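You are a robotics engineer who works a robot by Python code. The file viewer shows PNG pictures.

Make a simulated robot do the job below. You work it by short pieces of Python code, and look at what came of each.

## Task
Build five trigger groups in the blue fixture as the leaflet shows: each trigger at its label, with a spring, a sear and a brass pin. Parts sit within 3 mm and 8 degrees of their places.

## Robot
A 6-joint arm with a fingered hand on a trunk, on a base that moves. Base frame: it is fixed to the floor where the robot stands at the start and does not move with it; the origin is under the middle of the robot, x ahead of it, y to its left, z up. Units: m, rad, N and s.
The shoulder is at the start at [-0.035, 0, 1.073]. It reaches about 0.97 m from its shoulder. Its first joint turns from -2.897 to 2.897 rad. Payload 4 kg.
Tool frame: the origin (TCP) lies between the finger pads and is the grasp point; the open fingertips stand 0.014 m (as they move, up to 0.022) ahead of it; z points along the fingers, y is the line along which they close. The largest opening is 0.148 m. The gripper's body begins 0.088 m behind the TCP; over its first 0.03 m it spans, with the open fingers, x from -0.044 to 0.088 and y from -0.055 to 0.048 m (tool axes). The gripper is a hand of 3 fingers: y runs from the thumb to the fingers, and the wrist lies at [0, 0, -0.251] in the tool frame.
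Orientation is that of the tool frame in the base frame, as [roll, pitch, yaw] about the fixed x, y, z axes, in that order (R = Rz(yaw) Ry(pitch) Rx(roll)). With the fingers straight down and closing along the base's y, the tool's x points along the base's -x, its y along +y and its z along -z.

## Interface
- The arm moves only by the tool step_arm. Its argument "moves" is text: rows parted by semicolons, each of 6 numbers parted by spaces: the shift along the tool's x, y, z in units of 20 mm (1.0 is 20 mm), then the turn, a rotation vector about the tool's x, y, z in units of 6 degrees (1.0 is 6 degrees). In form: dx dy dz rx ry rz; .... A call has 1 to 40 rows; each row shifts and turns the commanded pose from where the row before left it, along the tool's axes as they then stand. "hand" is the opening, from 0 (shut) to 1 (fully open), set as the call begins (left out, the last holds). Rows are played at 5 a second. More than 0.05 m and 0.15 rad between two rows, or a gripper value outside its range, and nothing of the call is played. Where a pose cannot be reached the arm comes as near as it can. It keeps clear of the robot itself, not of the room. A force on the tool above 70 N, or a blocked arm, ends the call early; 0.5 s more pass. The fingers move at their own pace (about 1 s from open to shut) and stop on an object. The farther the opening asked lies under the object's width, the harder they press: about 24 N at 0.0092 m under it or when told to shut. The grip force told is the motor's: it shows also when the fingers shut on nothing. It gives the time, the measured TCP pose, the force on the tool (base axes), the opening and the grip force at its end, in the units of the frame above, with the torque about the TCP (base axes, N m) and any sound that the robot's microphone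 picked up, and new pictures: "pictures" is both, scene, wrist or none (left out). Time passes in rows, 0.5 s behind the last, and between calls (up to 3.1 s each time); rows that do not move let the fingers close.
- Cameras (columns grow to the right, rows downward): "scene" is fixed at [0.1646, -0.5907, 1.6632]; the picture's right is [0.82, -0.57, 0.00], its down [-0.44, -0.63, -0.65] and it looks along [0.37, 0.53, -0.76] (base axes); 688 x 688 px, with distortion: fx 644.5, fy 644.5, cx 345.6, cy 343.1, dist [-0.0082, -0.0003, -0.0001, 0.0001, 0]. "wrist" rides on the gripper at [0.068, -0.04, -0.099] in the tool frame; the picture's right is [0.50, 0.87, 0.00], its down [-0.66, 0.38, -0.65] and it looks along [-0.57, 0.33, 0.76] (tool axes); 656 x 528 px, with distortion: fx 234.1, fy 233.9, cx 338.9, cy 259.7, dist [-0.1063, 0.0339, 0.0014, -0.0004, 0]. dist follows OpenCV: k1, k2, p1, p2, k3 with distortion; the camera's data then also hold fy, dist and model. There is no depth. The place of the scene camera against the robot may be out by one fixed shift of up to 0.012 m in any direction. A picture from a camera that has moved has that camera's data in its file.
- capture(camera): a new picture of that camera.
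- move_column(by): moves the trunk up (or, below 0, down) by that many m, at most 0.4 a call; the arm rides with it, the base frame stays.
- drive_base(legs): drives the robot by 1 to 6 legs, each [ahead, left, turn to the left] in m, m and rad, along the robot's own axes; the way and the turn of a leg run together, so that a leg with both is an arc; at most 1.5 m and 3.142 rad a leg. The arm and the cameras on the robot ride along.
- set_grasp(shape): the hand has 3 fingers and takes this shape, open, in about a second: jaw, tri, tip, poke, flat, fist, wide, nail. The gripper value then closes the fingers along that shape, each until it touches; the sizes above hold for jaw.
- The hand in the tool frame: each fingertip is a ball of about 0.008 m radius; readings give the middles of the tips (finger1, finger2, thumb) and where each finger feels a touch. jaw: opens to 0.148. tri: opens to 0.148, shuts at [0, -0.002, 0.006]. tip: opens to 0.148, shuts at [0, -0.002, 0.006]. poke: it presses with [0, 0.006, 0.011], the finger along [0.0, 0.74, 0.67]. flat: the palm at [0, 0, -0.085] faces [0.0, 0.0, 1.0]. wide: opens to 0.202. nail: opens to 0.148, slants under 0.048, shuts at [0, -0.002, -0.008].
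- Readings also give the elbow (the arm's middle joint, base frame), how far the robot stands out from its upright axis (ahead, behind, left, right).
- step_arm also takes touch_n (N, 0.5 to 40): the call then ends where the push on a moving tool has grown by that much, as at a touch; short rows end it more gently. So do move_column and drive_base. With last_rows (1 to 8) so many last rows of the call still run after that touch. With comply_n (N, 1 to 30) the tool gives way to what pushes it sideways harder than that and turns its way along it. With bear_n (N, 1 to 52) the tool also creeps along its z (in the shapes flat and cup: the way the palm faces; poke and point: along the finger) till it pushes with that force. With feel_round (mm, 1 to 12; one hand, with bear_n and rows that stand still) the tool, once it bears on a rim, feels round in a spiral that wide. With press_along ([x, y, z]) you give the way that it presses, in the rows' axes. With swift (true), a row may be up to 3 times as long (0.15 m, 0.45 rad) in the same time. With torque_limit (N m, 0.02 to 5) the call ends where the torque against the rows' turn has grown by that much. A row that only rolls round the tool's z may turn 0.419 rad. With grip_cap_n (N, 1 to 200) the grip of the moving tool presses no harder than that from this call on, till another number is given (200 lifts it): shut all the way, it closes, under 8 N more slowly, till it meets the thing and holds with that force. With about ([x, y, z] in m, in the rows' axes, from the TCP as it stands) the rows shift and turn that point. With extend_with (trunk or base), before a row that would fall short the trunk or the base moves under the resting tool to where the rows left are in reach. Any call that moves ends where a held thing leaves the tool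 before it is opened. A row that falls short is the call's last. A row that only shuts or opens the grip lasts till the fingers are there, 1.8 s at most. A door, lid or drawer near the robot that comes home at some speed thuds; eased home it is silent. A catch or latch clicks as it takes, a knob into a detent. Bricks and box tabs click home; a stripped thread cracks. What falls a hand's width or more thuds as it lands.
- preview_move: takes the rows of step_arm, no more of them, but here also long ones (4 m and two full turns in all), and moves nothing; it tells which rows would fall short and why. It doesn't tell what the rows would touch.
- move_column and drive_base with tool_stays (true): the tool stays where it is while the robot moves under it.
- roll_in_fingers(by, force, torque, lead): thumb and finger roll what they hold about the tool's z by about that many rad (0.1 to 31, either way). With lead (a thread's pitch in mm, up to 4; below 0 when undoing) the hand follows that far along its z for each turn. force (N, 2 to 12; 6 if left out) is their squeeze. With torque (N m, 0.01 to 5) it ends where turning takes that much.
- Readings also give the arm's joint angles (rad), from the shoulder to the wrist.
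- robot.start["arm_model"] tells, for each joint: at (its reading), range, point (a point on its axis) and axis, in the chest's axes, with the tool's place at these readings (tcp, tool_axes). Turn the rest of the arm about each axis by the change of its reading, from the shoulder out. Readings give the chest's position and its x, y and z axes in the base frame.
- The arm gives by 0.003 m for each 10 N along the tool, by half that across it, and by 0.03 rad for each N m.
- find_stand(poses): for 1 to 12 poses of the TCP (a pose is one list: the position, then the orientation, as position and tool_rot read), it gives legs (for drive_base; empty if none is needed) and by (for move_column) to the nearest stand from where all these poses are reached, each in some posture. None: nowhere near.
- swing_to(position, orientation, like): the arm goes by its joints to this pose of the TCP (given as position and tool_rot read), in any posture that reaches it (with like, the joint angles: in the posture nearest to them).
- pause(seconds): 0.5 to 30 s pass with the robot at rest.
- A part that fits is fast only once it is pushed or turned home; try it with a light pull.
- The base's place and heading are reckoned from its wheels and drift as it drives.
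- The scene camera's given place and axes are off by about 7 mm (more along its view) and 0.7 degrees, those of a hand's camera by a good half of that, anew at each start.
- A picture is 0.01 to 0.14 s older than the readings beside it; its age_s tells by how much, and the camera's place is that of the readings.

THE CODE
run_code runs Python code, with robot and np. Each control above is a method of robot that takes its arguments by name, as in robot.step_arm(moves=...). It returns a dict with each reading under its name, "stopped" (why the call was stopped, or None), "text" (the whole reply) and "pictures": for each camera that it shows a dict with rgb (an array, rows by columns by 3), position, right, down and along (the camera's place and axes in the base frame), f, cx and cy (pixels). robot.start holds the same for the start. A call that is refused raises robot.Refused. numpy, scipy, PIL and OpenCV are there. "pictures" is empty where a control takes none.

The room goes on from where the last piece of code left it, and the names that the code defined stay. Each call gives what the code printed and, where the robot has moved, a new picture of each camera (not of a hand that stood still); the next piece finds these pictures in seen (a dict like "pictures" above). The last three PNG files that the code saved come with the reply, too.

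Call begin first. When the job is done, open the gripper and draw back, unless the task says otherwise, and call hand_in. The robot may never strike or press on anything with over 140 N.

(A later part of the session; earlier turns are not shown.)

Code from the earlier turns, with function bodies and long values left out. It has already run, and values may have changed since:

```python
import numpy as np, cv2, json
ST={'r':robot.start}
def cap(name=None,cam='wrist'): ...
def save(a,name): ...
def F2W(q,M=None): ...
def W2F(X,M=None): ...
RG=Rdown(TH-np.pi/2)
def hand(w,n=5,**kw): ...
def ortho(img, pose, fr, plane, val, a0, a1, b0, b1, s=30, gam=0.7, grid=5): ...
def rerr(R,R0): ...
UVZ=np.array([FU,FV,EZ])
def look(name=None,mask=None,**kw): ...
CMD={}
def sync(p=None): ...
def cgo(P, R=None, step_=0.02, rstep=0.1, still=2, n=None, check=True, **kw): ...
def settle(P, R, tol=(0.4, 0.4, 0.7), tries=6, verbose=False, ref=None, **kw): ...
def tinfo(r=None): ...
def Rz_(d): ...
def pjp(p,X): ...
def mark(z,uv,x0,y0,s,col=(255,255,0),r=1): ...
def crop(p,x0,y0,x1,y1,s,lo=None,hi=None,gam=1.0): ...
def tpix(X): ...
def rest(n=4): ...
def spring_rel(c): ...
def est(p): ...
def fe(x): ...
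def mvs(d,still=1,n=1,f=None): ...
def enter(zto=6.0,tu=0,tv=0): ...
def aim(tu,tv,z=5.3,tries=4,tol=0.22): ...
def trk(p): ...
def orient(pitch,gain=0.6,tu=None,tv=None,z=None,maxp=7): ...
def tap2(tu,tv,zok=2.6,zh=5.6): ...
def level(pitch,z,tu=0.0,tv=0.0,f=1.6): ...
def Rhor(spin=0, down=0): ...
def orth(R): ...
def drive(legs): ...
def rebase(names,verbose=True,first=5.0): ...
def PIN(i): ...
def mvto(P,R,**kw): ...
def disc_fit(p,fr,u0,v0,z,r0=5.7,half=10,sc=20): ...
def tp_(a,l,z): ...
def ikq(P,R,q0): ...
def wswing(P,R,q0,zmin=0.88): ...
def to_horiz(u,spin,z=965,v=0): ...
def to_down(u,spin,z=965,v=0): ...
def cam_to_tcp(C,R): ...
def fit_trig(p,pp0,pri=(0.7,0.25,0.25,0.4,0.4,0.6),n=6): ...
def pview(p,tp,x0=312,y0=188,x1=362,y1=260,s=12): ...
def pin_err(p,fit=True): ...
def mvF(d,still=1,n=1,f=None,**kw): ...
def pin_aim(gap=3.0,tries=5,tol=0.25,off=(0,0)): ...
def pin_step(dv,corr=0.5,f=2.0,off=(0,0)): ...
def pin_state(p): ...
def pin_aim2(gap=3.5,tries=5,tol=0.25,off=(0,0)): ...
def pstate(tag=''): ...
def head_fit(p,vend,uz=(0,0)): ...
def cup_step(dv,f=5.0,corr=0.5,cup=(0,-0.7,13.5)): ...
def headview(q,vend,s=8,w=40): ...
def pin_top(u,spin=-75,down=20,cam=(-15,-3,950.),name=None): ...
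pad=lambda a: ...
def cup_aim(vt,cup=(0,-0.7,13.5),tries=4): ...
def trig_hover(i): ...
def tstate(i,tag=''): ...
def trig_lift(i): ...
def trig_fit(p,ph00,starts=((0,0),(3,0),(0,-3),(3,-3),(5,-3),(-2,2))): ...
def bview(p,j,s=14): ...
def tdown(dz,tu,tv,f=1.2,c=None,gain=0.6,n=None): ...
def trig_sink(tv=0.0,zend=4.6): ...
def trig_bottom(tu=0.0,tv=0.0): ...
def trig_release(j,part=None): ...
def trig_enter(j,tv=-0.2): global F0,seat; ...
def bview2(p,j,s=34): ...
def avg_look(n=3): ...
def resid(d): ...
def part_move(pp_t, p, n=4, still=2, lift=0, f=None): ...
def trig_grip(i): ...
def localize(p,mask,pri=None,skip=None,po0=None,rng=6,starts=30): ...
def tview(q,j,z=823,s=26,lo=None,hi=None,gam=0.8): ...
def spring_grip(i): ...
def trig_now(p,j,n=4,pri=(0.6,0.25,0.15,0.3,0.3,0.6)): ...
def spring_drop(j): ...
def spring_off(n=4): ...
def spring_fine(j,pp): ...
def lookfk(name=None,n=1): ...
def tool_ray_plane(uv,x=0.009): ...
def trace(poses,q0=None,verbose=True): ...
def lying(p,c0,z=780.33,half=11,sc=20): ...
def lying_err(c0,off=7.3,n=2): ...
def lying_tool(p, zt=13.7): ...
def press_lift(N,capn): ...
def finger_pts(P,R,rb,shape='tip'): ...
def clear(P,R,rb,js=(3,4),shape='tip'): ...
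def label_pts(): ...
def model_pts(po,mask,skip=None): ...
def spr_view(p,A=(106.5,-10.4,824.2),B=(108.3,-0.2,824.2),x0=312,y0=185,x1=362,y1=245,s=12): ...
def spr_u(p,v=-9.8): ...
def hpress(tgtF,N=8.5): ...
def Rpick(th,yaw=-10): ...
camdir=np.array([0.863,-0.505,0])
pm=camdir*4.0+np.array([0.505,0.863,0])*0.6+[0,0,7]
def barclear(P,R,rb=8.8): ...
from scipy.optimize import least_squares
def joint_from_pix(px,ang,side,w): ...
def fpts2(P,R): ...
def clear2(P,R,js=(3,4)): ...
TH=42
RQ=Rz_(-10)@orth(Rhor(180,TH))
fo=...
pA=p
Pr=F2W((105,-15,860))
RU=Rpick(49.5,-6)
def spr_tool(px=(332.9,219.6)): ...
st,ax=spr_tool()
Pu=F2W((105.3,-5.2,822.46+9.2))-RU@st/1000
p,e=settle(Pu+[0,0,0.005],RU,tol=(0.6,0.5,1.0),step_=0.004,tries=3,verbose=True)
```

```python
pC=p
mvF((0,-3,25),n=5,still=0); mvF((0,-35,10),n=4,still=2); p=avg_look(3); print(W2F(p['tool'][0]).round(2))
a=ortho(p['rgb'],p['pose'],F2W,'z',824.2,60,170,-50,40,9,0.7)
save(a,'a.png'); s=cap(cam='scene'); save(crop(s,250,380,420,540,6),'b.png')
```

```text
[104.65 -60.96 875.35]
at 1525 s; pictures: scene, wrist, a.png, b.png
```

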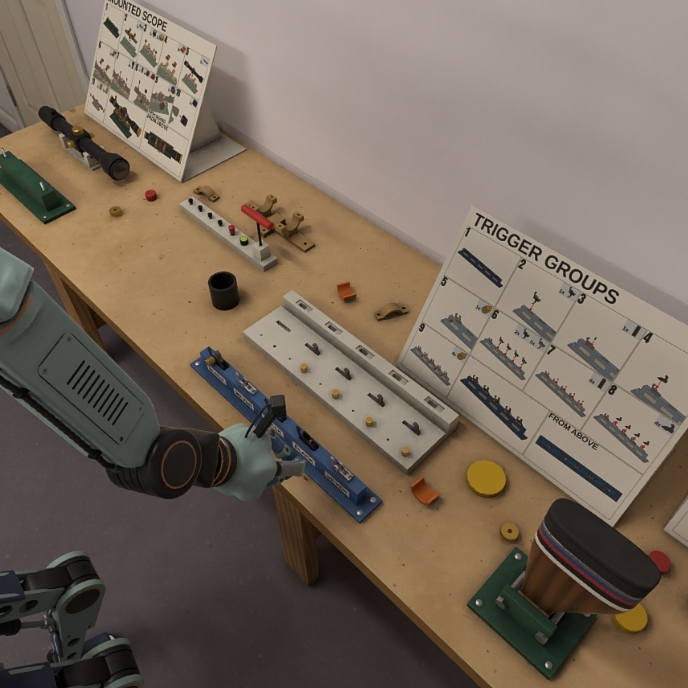

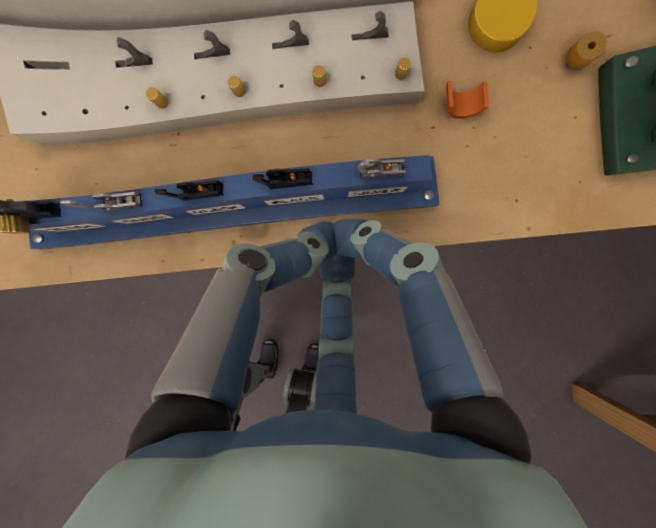

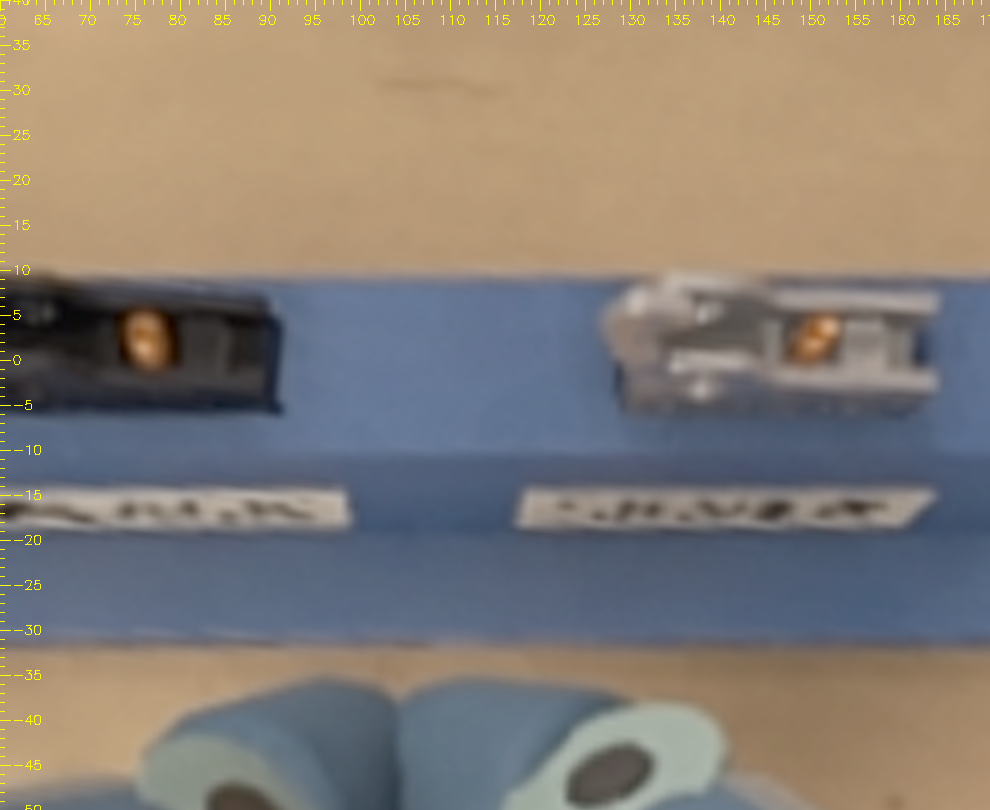

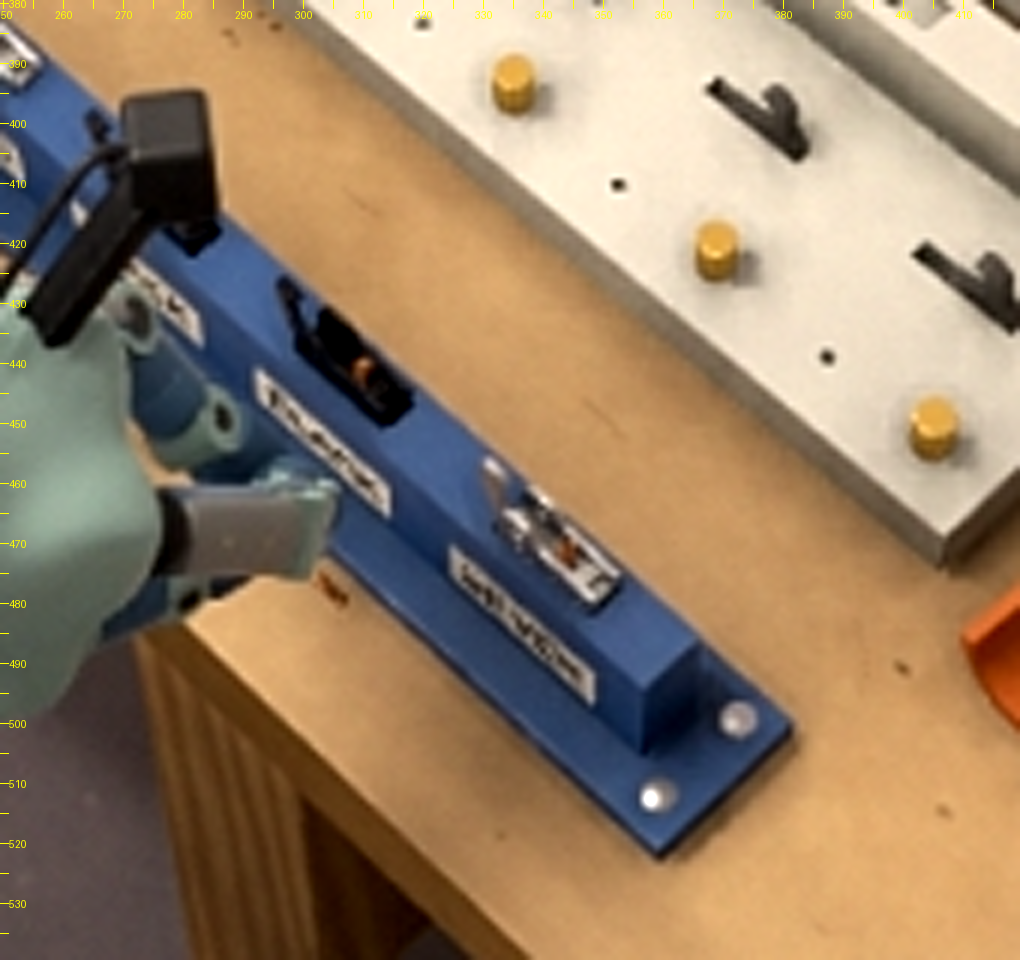

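```python
mvF((0,-25,-12),n=4,still=3); p=avg_look(4); print(W2F(p['tool'][0]).round(2))
a=ortho(p['rgb'],p['pose'],F2W,'z',780.3,70,150,-70,-5,14,0.7)
save(a,'a.png')
```

```text
[104.08 -86.77 862.59]
at 1527 s; pictures: scene, wrist, a.png
```

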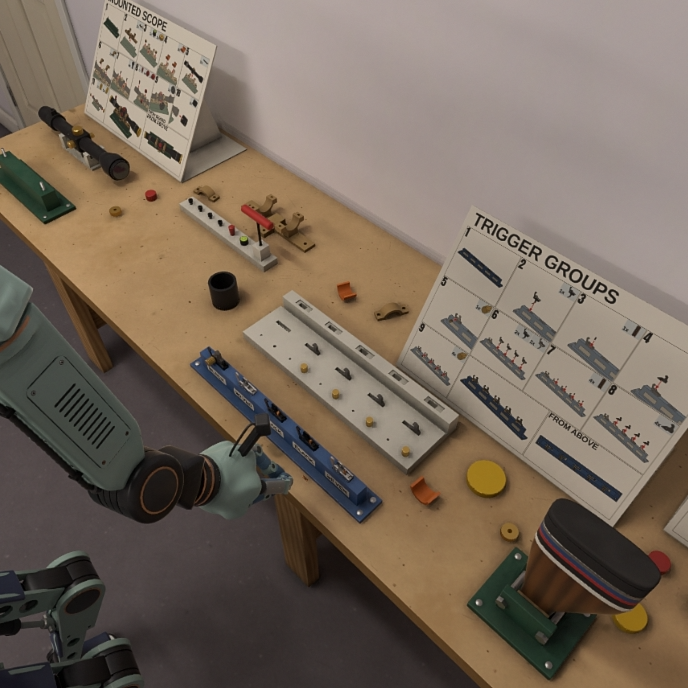

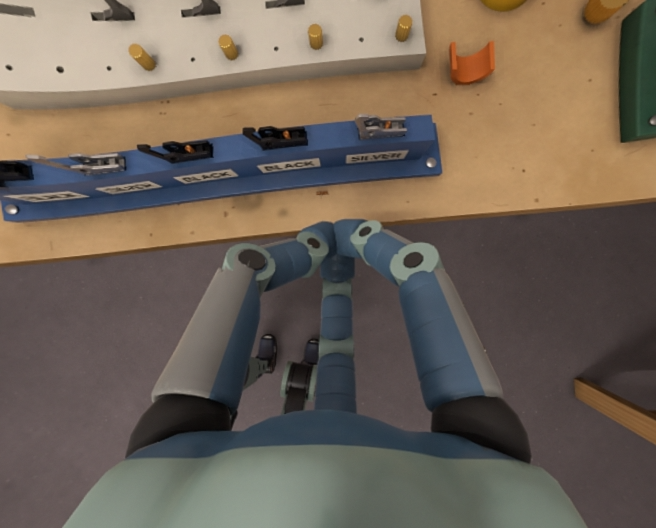

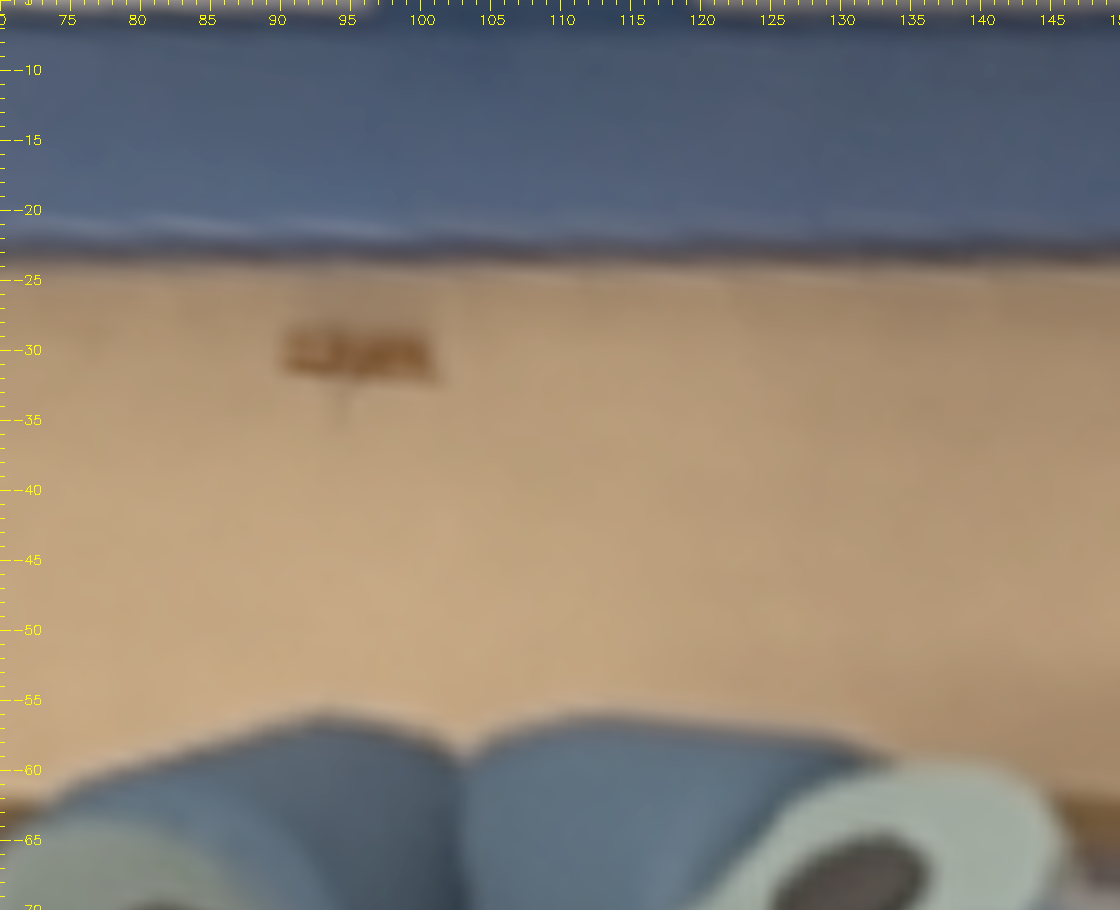

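```python
c,ang,L,Wd,img=lying(p,(95.5,-33),half=10); print(c.round(2),round(ang,1),round(L,1),round(Wd,1))
print((UVZ@RG).round(2))
q,ok=trace([(CMD['P'],CMD['R']),(F2W((100,-70,880)),orth(Rhor(0,90))),(F2W((100,-60,880)),orth(Rhor(-60,90))),(F2W((95.5,-45,880)),RG),(F2W((95.5,-41,795)),RG),(F2W((250,-41,798)),RG),(F2W((260,-10,798)),Rz_(45)@RG),(F2W((260,-10,798)),Rz_(90)@RG)])
q,ok=trace([(F2W((250,-41,798)),RG),(F2W((260,-10,798)),Rz_(-45)@RG),(F2W((260,-10,798)),Rz_(-90)@RG)],q0=ikq(F2W((250,-41,798)),RG,q)[0])
b=ortho(p['rgb'],p['pose'],F2W,'z',778.6,150,450,-80,150,4,0.8); save(b,'a.png'); save(img,'b.png')
```

```text
[ 95.64 -30.37] 178.1 10.3 3.2
[[-1. -0.  0.]
 [-0.  1.  0.]
 [ 0.  0. -1.]]
[100. -70. 880.] [0.35 0.47 0.   1.75 0.08 0.77 1.51] min|q6| 0.32 True
[100. -60. 880.] [0.34 0.48 0.   1.72 0.08 0.78 0.48] min|q6| 0.77 True
[ 96. -45. 880.] [ 0.32  0.51  0.    1.67  0.07  0.8  -0.54] min|q6| 0.78 True
[ 95. -41. 795.] [ 0.31  0.67  0.    1.67  0.08  0.65 -0.55] min|q6| 0.65 True
[250. -41. 798.] [ 0.53  0.86  0.    1.25  0.11  0.88 -0.77] min|q6| 0.68 True
[260. -10. 798.] [ 0.51  0.95  0.    1.07  0.1   0.98 -1.52] min|q6| 0.89 True
[260. -10. 798.] [ 0.51  0.95  0.    1.07  0.1   0.98 -2.31] min|q6| 0.98 True
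[260. -10. 798.] [0.51 0.95 0.   1.07 0.1  0.98 0.05] min|q6| 0.89 True
[260. -10. 798.] [0.51 0.95 0.   1.07 0.1  0.98 0.83] min|q6| 0.98 True
at 1527 s; pictures: a.png, b.png
```

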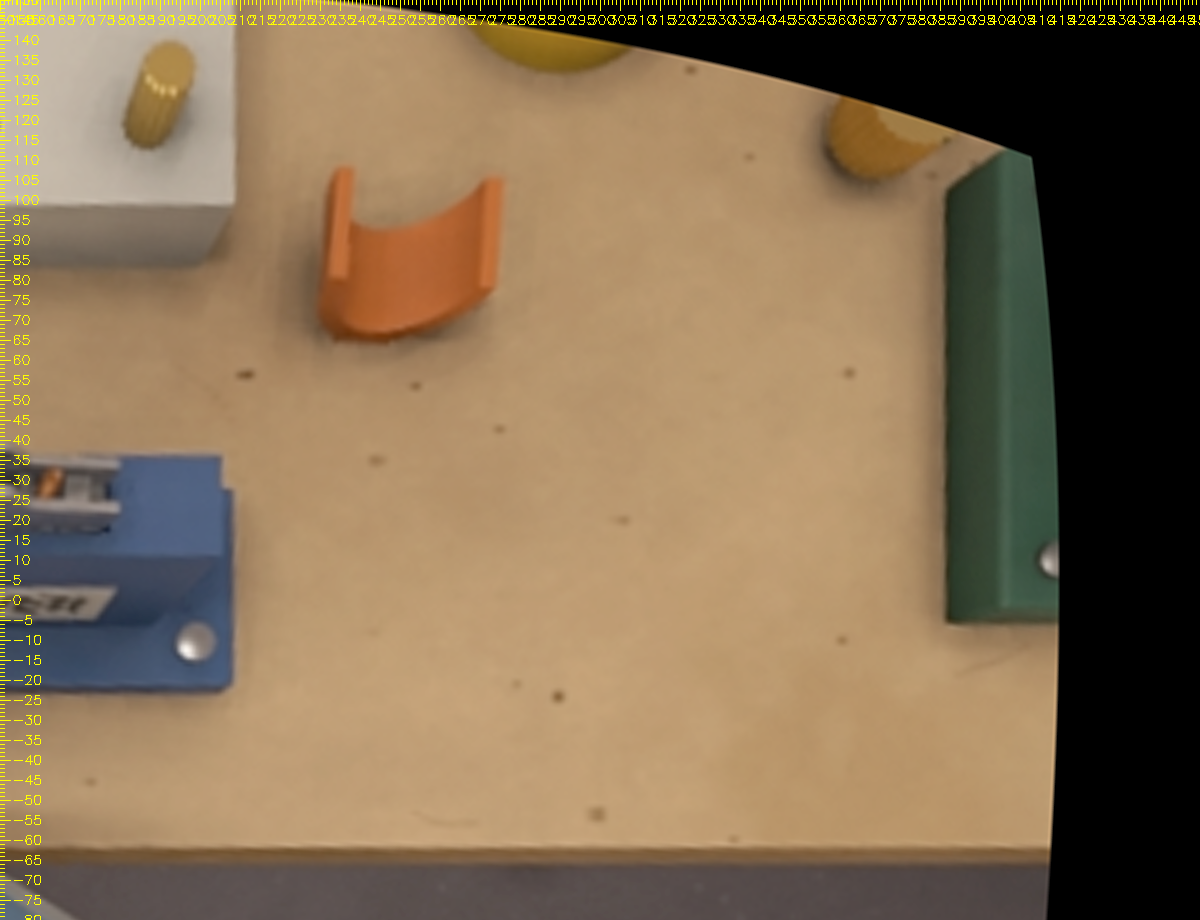

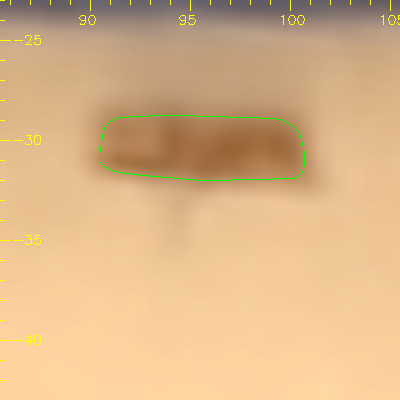

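```python
SP=np.array([95.6,-30.35])
cgo(F2W((100,-70,880)),orth(Rhor(0,90)),step_=0.012,rstep=0.08,still=0)
cgo(F2W((98,-60,880)),orth(Rhor(-60,90)),rstep=0.13,still=0)
cgo(F2W((95.6,-50,880)),RG,rstep=0.13,still=0)
hand(0.085,4,grip_cap_n=4); print(tinfo())
cgo(F2W((95.6,-48,815)),RG,step_=0.01,still=2); p=sync()
p,e=settle(F2W((95.6,-43,801)),RG,tol=(0.5,0.5,1.0),step_=0.004,tries=5,verbose=True); print(tinfo())
p=avg_look(3); t=np.linspace(0,6.283,20)
z=crop(p,295,200,385,280,11,lo=0,hi=220,gam=0.7)
for du in (-5.2,5.2): z=mark(z,pjp(p,F2W(np.array([[SP[0]+du,SP[1]+1.72*np.cos(a),780.33+1.72*np.sin(a)] for a in t]))),295,200,11,r=1,col=(255,0,0))
save(z,'a.png')
```

```text
t 1534.7 r [14.5 14.6 14.4] w 12.7 gf 0.0 touch None
  e [-0.75  0.88  0.13] [-3.7 -0.   2.8] 0.88 [0.48, 0.24, 0.26]
  e [ 0.53 -0.63  0.02] [-2.9 -0.   1.4] 0.89 [0.16, 0.38, -0.09]
  e [0.5  0.81 0.04] [-3.9 -0.3  3. ] 0.89 [0.32, 0.19, -0.43]
  e [-0.14  0.25  0.12] [-3.3 -0.3  3.1] 0.89 [-0.14, -0.06, -0.26]
t 1540.0 r [14.5 14.6 14.4] w 12.7 gf 0.0 touch None
at 1540 s; pictures: scene, wrist, a.png
```

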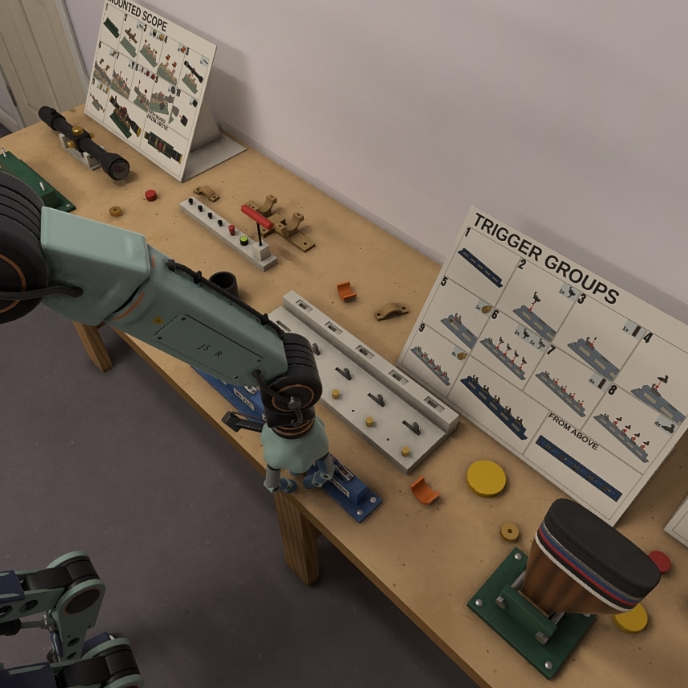

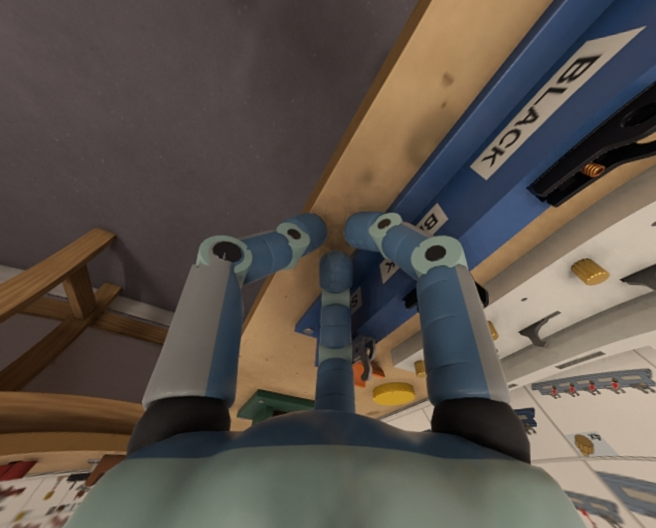

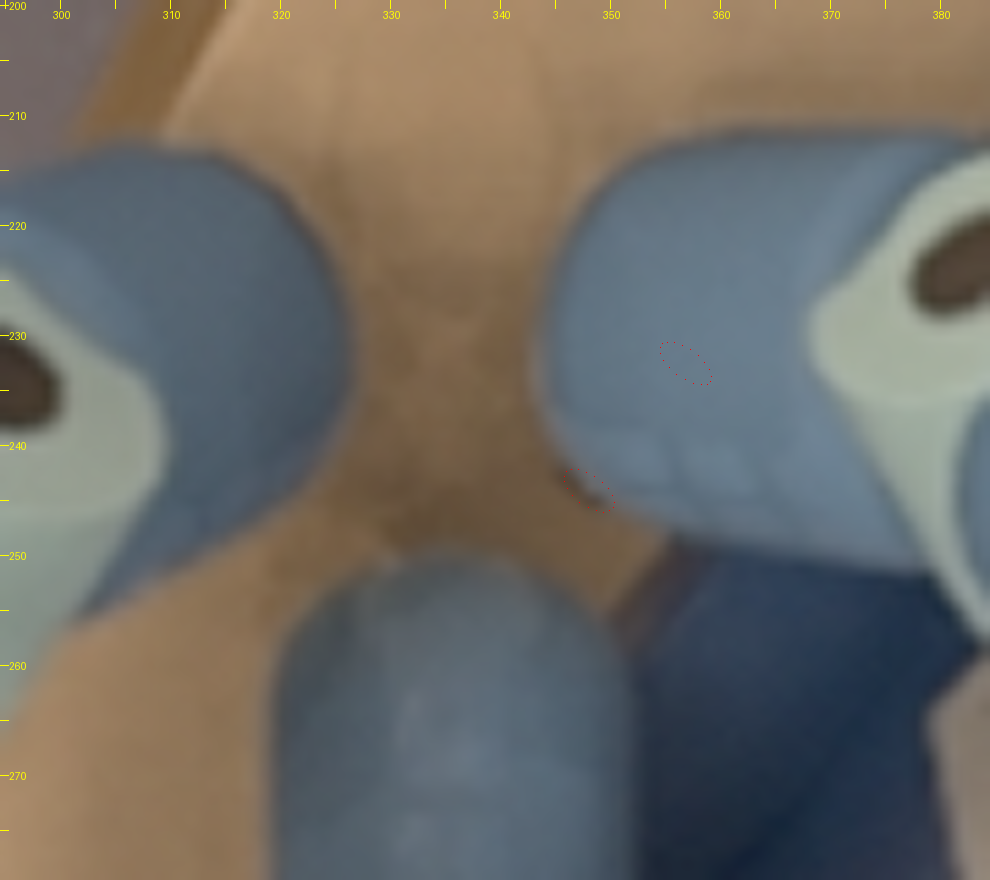

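```python
def tw(p):
    tt=ST['r'].get('touch') or []
    return [None if x is None else W2F(p['tool'][0]+p['tool'][1]@np.array(x)).round(1).tolist() for x in tt]
for k in range(12):
    p=look(); e=np.array([95.6,-41.8,0])-W2F(p['tool'][0]); g=np.clip(e,-1,1)*0.55*(np.abs(e)>0.25); g[2]=-1.3
    if k>0 and fo[2]>0.8: g[:2]=0
    mvF(g,n=1,still=1); fo=rest(2); p=look(); print(fo,W2F(p['tool'][0]).round(2),tinfo()[8:32],tw(p))
    if fo[2]>3 or abs(fo[1])>2: break
z=crop(p,295,200,385,280,11,lo=0,hi=220,gam=0.7)
for du in (-5.2,5.2): z=mark(z,pjp(p,F2W(np.array([[SP[0]+du,SP[1]+1.72*np.cos(a),780.33+1.72*np.sin(a)] for a in t]))),295,200,11,r=1,col=(255,0,0))
save(z,'a.png')
```

```text
[-0.2  -0.04 -0.2 ] [ 96.16 -42.   800.03]  r [14.5 14.6 14.4] w 12 []
[-0.22 -0.31 -0.26] [ 95.35 -42.67 798.37]  r [14.5 14.6 14.4] w 12 []
[ 0.14 -0.19  0.11] [ 96.12 -42.02 797.47]  r [14.5 14.6 14.4] w 12 []
[-0.3   0.29  0.13] [ 95.33 -41.31 795.89]  r [14.5 14.6 14.4] w 12 []
[-0.    0.03  0.08] [ 96.11 -42.05 795.02]  r [14.5 14.6 14.4] w 12 []
[0.13 0.2  2.45] [ 96.28 -42.07 794.25]  r [14.2 14.6 14.4] w 12 [[85.4, -37.2, 778.5], [106.0, -34.2, 779.3], [96.1, -57.0, 779.4]]
[-0.57  0.07  6.88] [ 95.88 -41.86 794.15]  r [14.2 14.6 14.4] w 12 [[86.2, -35.0, 778.6], [107.3, -35.2, 779.0], [96.3, -57.9, 779.0]]
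at 1549 s; pictures: scene, wrist, a.png
```

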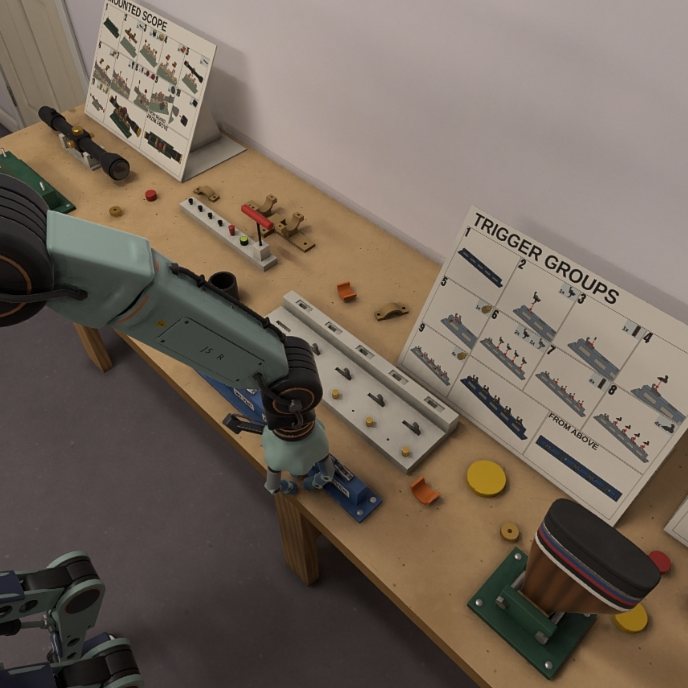

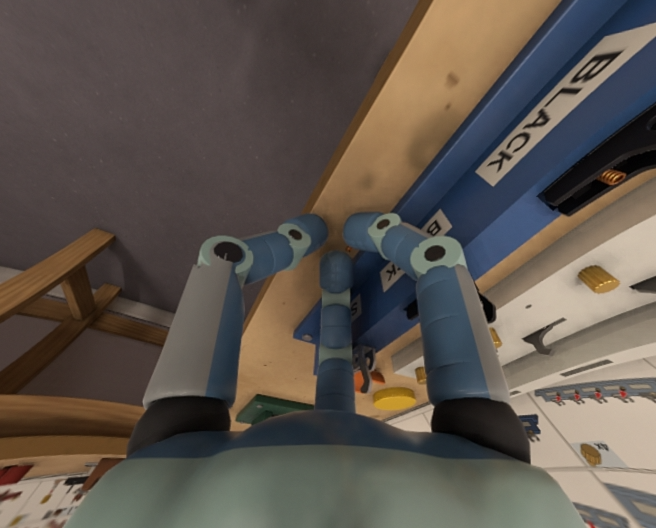

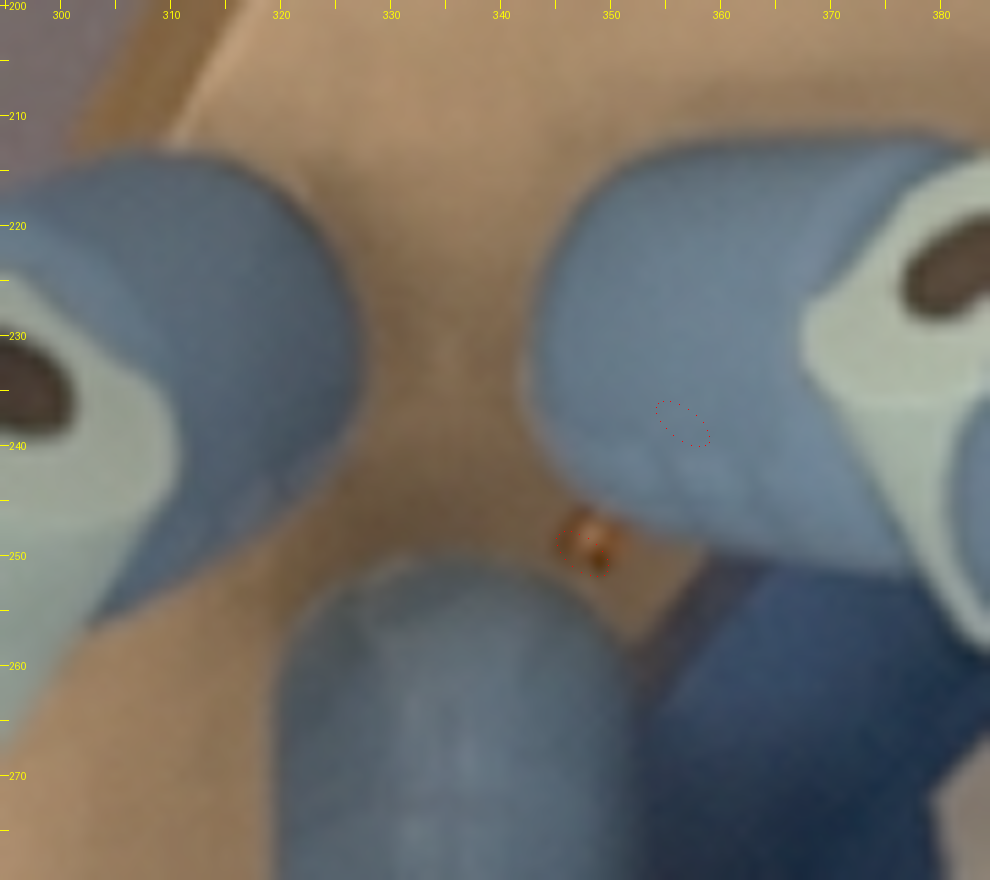

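```python
mvF((0,0,2.2),n=2,still=1); print(rest(2),W2F(look()['tool'][0]).round(2))
for k in range(8):
    p=look(); e=np.array([95.5,0,794.8])-W2F(p['tool'][0]); g=np.clip(e,-1,1)*0.5*(np.abs(e)>0.25); g[1]=0.9
    mvF(g,n=1,still=1); fo=rest(2); p=look(); print(fo,W2F(p['tool'][0]).round(2),tinfo()[8:32],tw(p))
    if abs(fo[1])>0.8 or W2F(p['tool'][0])[1]>-38.2: break
z=crop(p,295,200,385,280,11,lo=0,hi=220,gam=0.7)
for du in (-5.2,5.2): z=mark(z,pjp(p,F2W(np.array([[SP[0]+du,SP[1]+1.72*np.cos(a),780.33+1.72*np.sin(a)] for a in t]))),295,200,11,r=1,col=(255,0,0))
save(z,'a.png')
```

```text
[0.22 0.17 0.07] [ 94.42 -42.71 794.93]
[ 0.12  0.09 -0.26] [ 95.14 -41.93 794.91]  r [13.5 13.8 14. ] w 14 []
[-0.59  0.2  -0.53] [ 95.86 -41.27 795.  ]  r [13.5 13.8 14. ] w 14 []
[ 0.36 -0.83  1.95] [ 95.15 -40.83 794.93]  r [13.5 13.8 14. ] w 12 [None, None, [95.1, -56.1, 779.9]]
at 1555 s; pictures: scene, wrist, a.png
```

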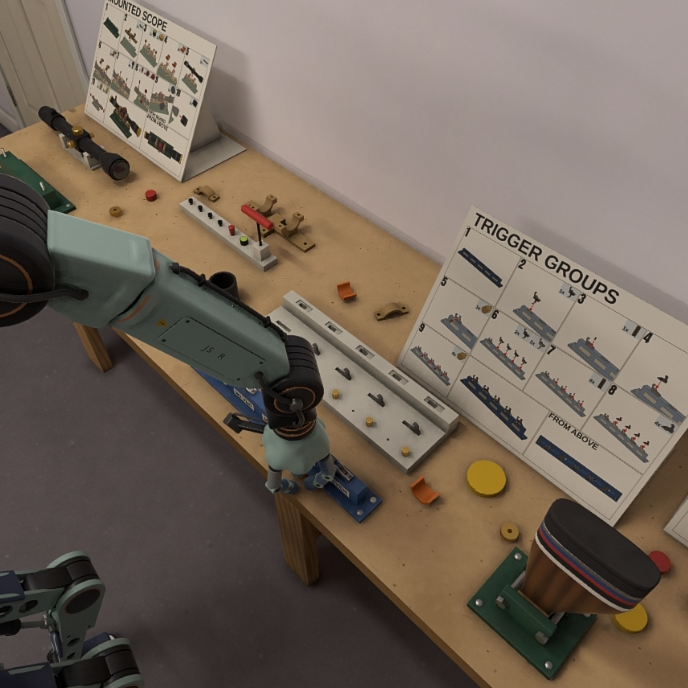

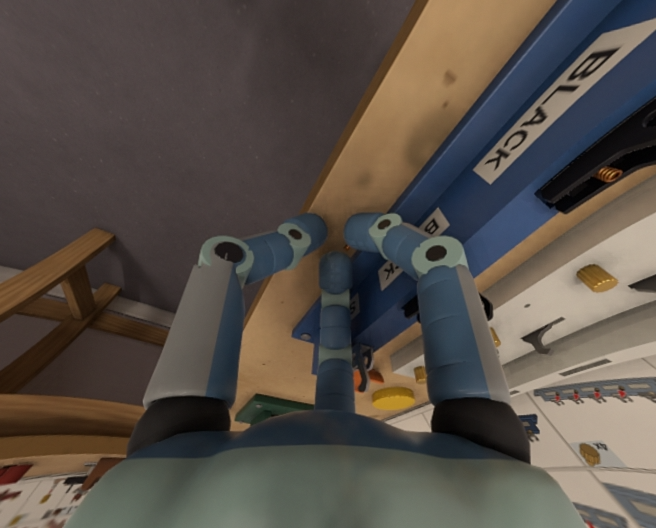

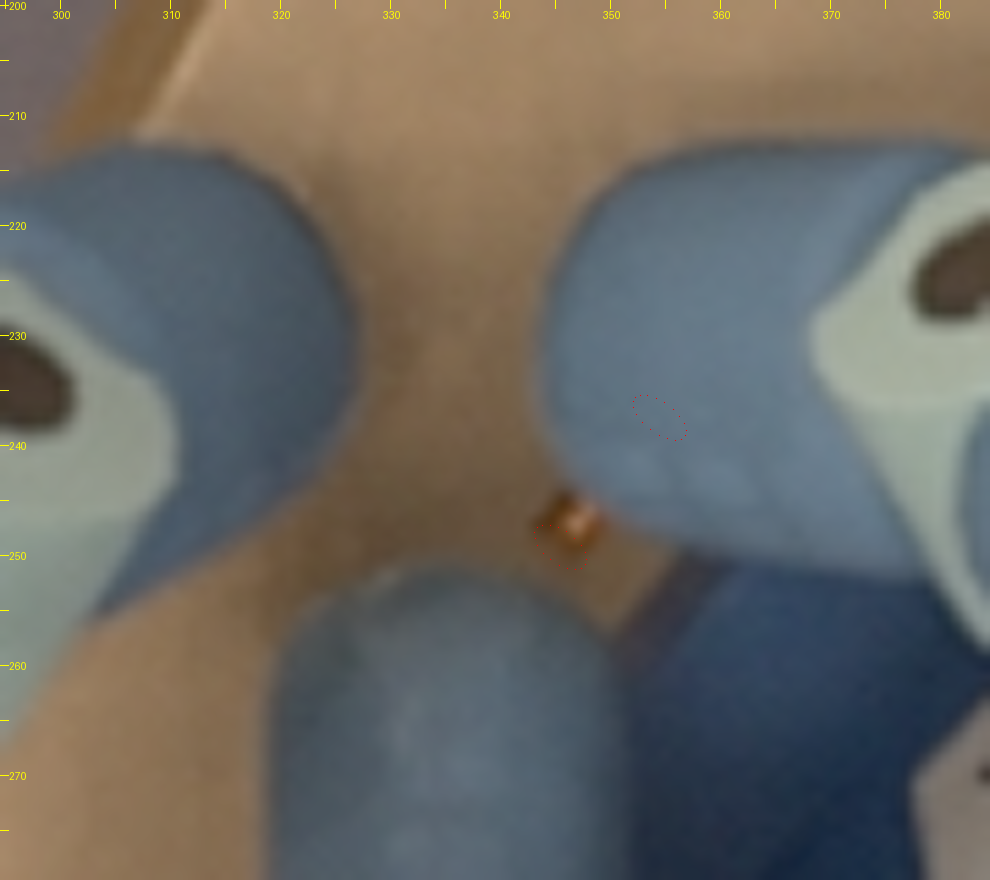

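```python
for k in range(6):
    p=look(); e=np.array([95.5,0,795.2])-W2F(p['tool'][0]); g=np.clip(e,-1,1)*0.5*(np.abs(e)>0.25); g[1]=0.8
    if k==0: g[2]=0.7; g[1]=0.4
    mvF(g,n=1,still=1); fo=rest(2); p=look(); print(fo,W2F(p['tool'][0]).round(2),tinfo()[8:32],tw(p))
    t_=tw(p)
    if (t_ and (t_[0] or t_[1])) or W2F(p['tool'][0])[1]>-38.4: break
z=crop(p,295,200,385,280,11,lo=0,hi=220,gam=0.7)
for du in (-5.2,5.2): z=mark(z,pjp(p,F2W(np.array([[SP[0]+du,SP[1]+1.72*np.cos(a),780.33+1.72*np.sin(a)] for a in t]))),295,200,11,r=1,col=(255,0,0))
save(z,'a.png')
```

```text
[-0.09 -0.49  0.76] [ 95.01 -39.48 795.13]  r [14.1 13.9 14. ] w 13 [None, [130.1, -10.7, 823.8], None]
at 1557 s; pictures: scene, wrist, a.png
```

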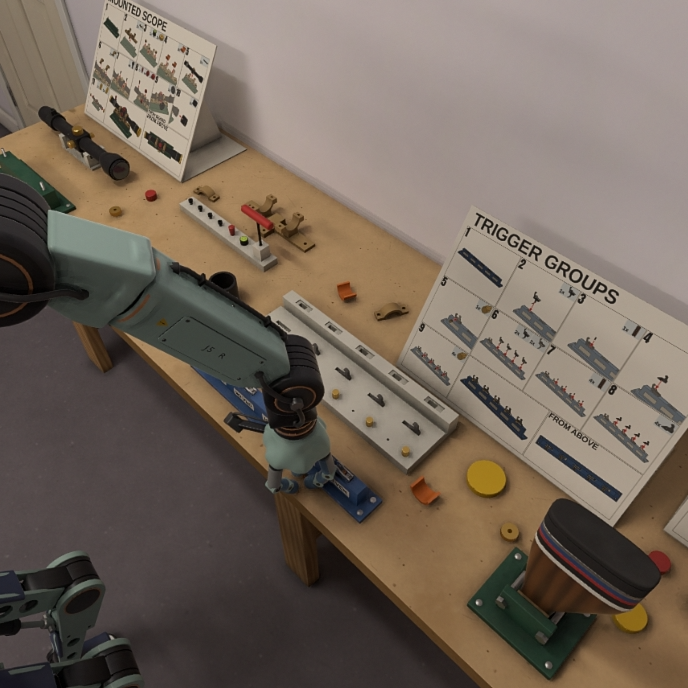

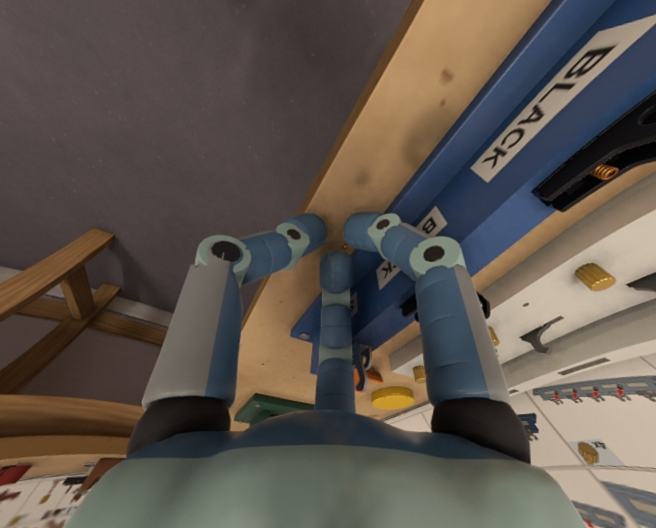

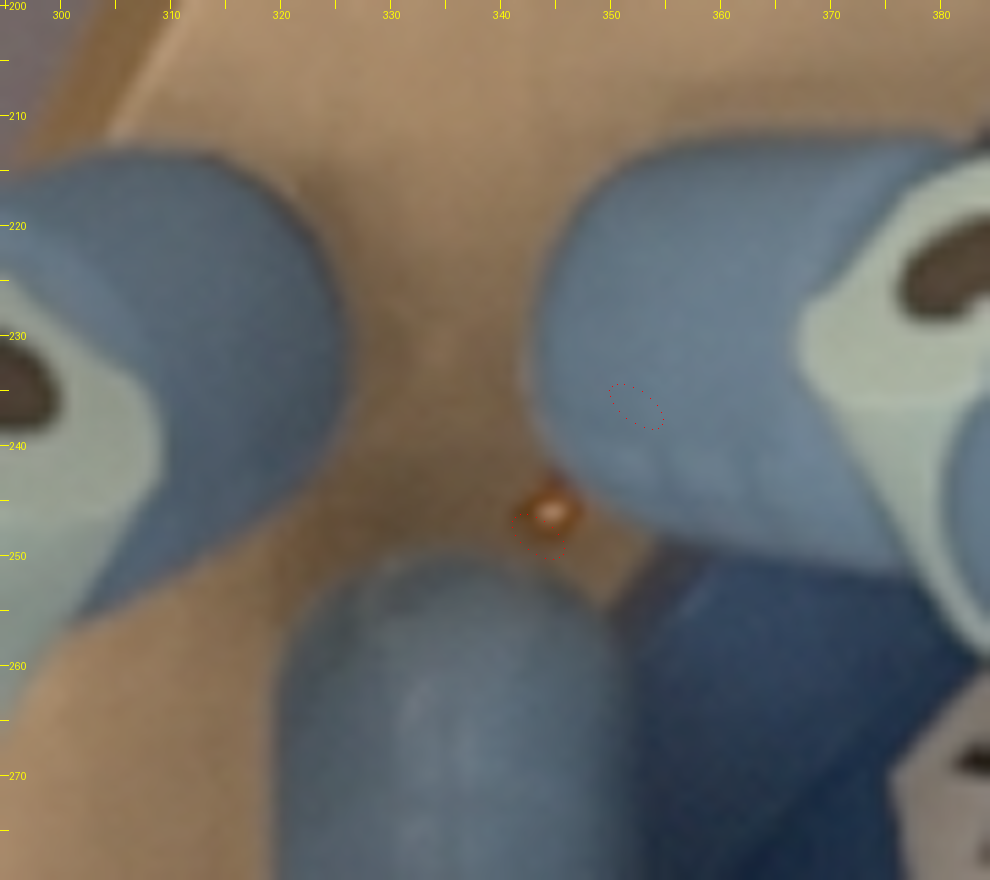

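```python
ims=[]
for k in range(5):
    hand(0.0,2,grip_cap_n=3); p=look(); print(rest(2) if k else '',W2F(p['tool'][0]).round(2),tinfo()[:44],tw(p))
    ims.append(crop(p,320,220,365,265,7,lo=0,hi=220,gam=0.7))
    if k>=1 and ST['r']['gripper_force']>2.3: break
save(np.hstack(ims),'a.png')
```

```text
[ 95.11 -39.14 795.37] t 1557.8 r [9.2 9.1 7.3] w 1.6 gf 3.2 touch  [[91.2, -32.8, 781.2], [101.2, -33.7, 781.3], None]
[-0.1   0.79  1.31] [ 95.1  -39.19 795.36] t 1559.2 r [ 9.8 10.1  7.3] w 1.5 gf 3.1 tou [[89.8, -33.1, 781.9], [101.4, -34.0, 781.5], None]
at 1559 s; pictures: scene, wrist, a.png
```

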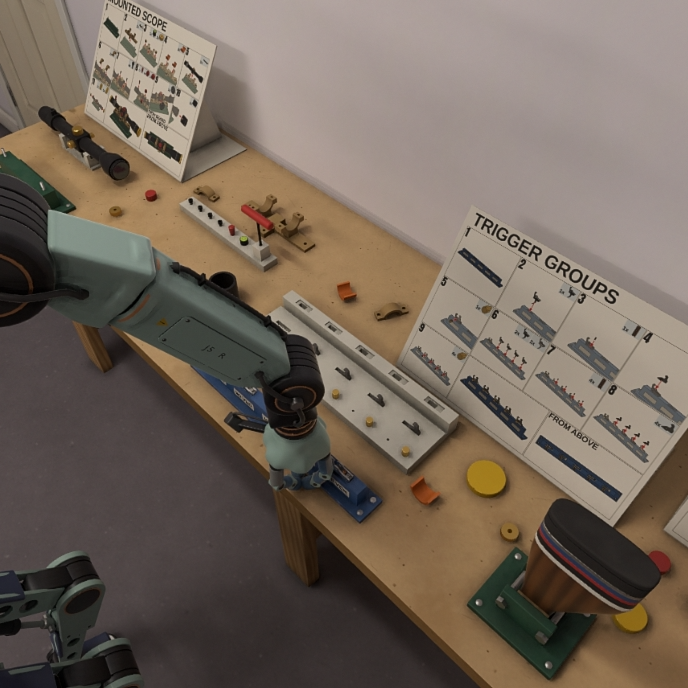

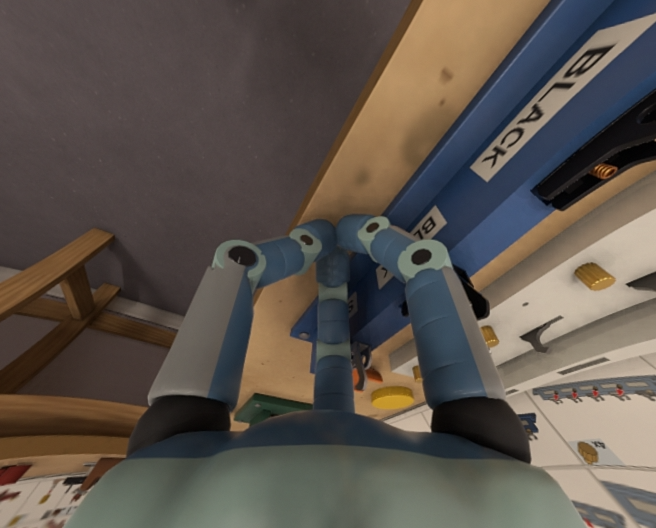

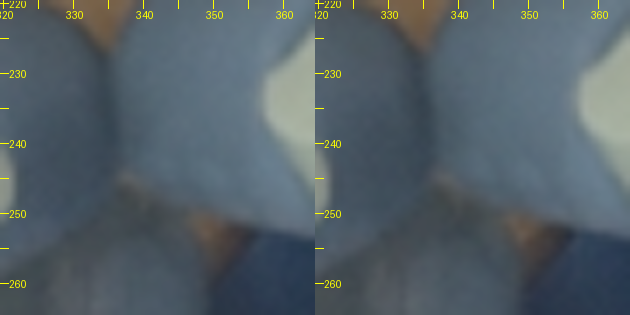

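```python
def tips(): return (np.array(ST['r']['fingertips'])*1000).round(1)
print(tips().tolist())
mvF((0,-1.5,1.0),n=2,still=0,hand=0.05)
for w in (0.05,0.085):
    hand(w,4); print(w,tips().tolist(),tinfo()[8:45])
mvF((0,-6,14),n=4,still=2); p=avg_look(3)
for w in (0.06,0.035,0.012,0.0):
    hand(w,4,grip_cap_n=3); print(w,tips().tolist(),tinfo()[8:45])
for c_ in (1,5,8,12):
    hand(0.0,4,grip_cap_n=c_); print('cap',c_,tips().tolist(),tinfo()[8:45])
hand(0.085,4,grip_cap_n=3)
mvF((0,-6,4),n=2,still=2); p=avg_look(3)
c,ang,L,Wd,img=lying(p,(95.5,-35),half=11); print(c.round(2),round(ang,1),round(L,1),round(Wd,1)); save(img,'a.png')
```

```text
[[9.1, 3.7, 5.9], [-9.5, 3.4, 6.8], [0.4, -7.3, 5.4]]
0.05 [[11.1, 5.9, 5.5], [-9.5, 6.7, 5.8], [-0.2, -11.9, 6.0]]  r [12.6 11.6 11.9] w 7.2 gf 0.1 touc
0.085 [[12.4, 7.5, 6.0], [-11.9, 6.3, 6.6], [0.0, -14.4, 6.1]]  r [14.5 13.5 14.4] w 12.3 gf 0.3 tou
0.06 [[11.1, 6.4, 6.0], [-11.0, 6.2, 5.8], [0.5, -12.4, 6.0]]  r [12.8 12.6 12.4] w 8.6 gf 0.1 touc
0.035 [[8.9, 5.6, 4.6], [-9.2, 5.1, 5.0], [-0.1, -10.4, 5.0]]  r [10.5 10.5 10.4] w 6.8 gf 0.0 touc
0.012 [[6.4, 3.9, 5.7], [-6.8, 4.8, 7.2], [-0.1, -7.3, 7.7]]  r [7.5 8.3 7.3] w 0.0 gf 2.7 touch N
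0.0 [[6.4, 3.9, 5.7], [-6.8, 4.8, 7.2], [-0.1, -7.3, 7.7]]  r [7.5 8.3 7.3] w 0.0 gf 3.3 touch N
cap 1 [[6.4, 3.9, 5.7], [-6.8, 4.8, 7.2], [-0.1, -7.3, 7.7]]  r [7.5 8.3 7.3] w 0.0 gf 0.9 touch N
cap 5 [[6.4, 4.1, 4.8], [-7.0, 3.5, 6.2], [0.5, -7.0, 5.8]]  r [7.6 7.8 7. ] w 0.0 gf 4.6 touch N
cap 8 [[6.4, 4.1, 4.8], [-7.0, 3.5, 6.2], [0.2, -5.8, 5.9]]  r [7.6 7.8 5.8] w 0.0 gf 7.9 touch N
cap 12 [[6.4, 4.1, 4.8], [-7.0, 3.5, 6.2], [0.2, -5.8, 5.9]]  r [7.6 7.8 5.8] w 0.0 gf 12.6 touch 
Traceback (most recent call last):
  File "code306", line 13, in <module>
    c,ang,L,Wd,img=lying(p,(95.5,-35),half=11); print(c.round(2),round(ang,1),round(L,1),round(Wd,1)); save(img,'a.png')
                   ~~~~~^^^^^^^^^^^^^^^^^^^^^^
  File "code255", line 9, in lying
    n,lab,st,ce=cv2.connectedComponentsWithStats(m); k=1+np.argmax(st[1:,4]); pts=np.argwhere(lab==k)[:,::-1].astype(np.float32)
                                                         ~~~~~~~~~^^^^^^^^^^
ValueError: attempt to get argmax of an empty sequence
at 1579 s; pictures: scene, wrist
```

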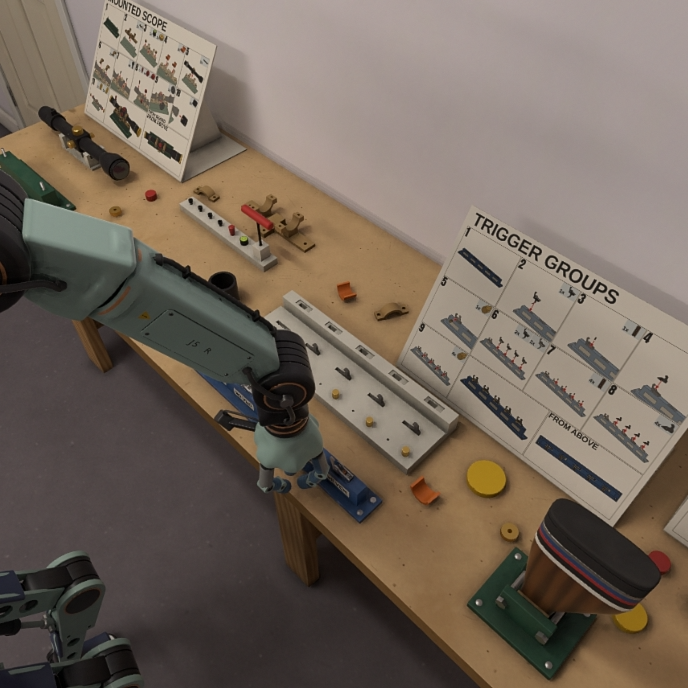

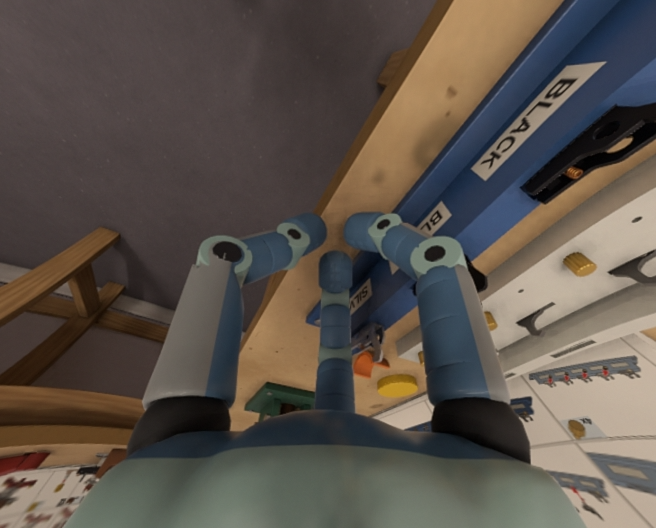

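```python
mvF((26,14,0),n=3,still=2) if False else None
cgo(F2W((122,-46,816)),RG,step_=0.01,still=3); p=avg_look(3); print(W2F(p['tool'][0]).round(2))
a=ortho(p['rgb'],p['pose'],F2W,'z',780.33,75,115,-55,-15,20,0.7); save(a,'a.png')
try:
    c,ang,L,Wd,img=lying(p,(95.5,-35),half=10); print(c.round(2),round(ang,1),round(L,1),round(Wd,1))
except Exception as ex: print(ex)
```

```text
[121.79 -46.21 815.24]
[ 94.84 -30.83] 0.1 10.9 3.6
at 1581 s; pictures: scene, wrist, a.png
```

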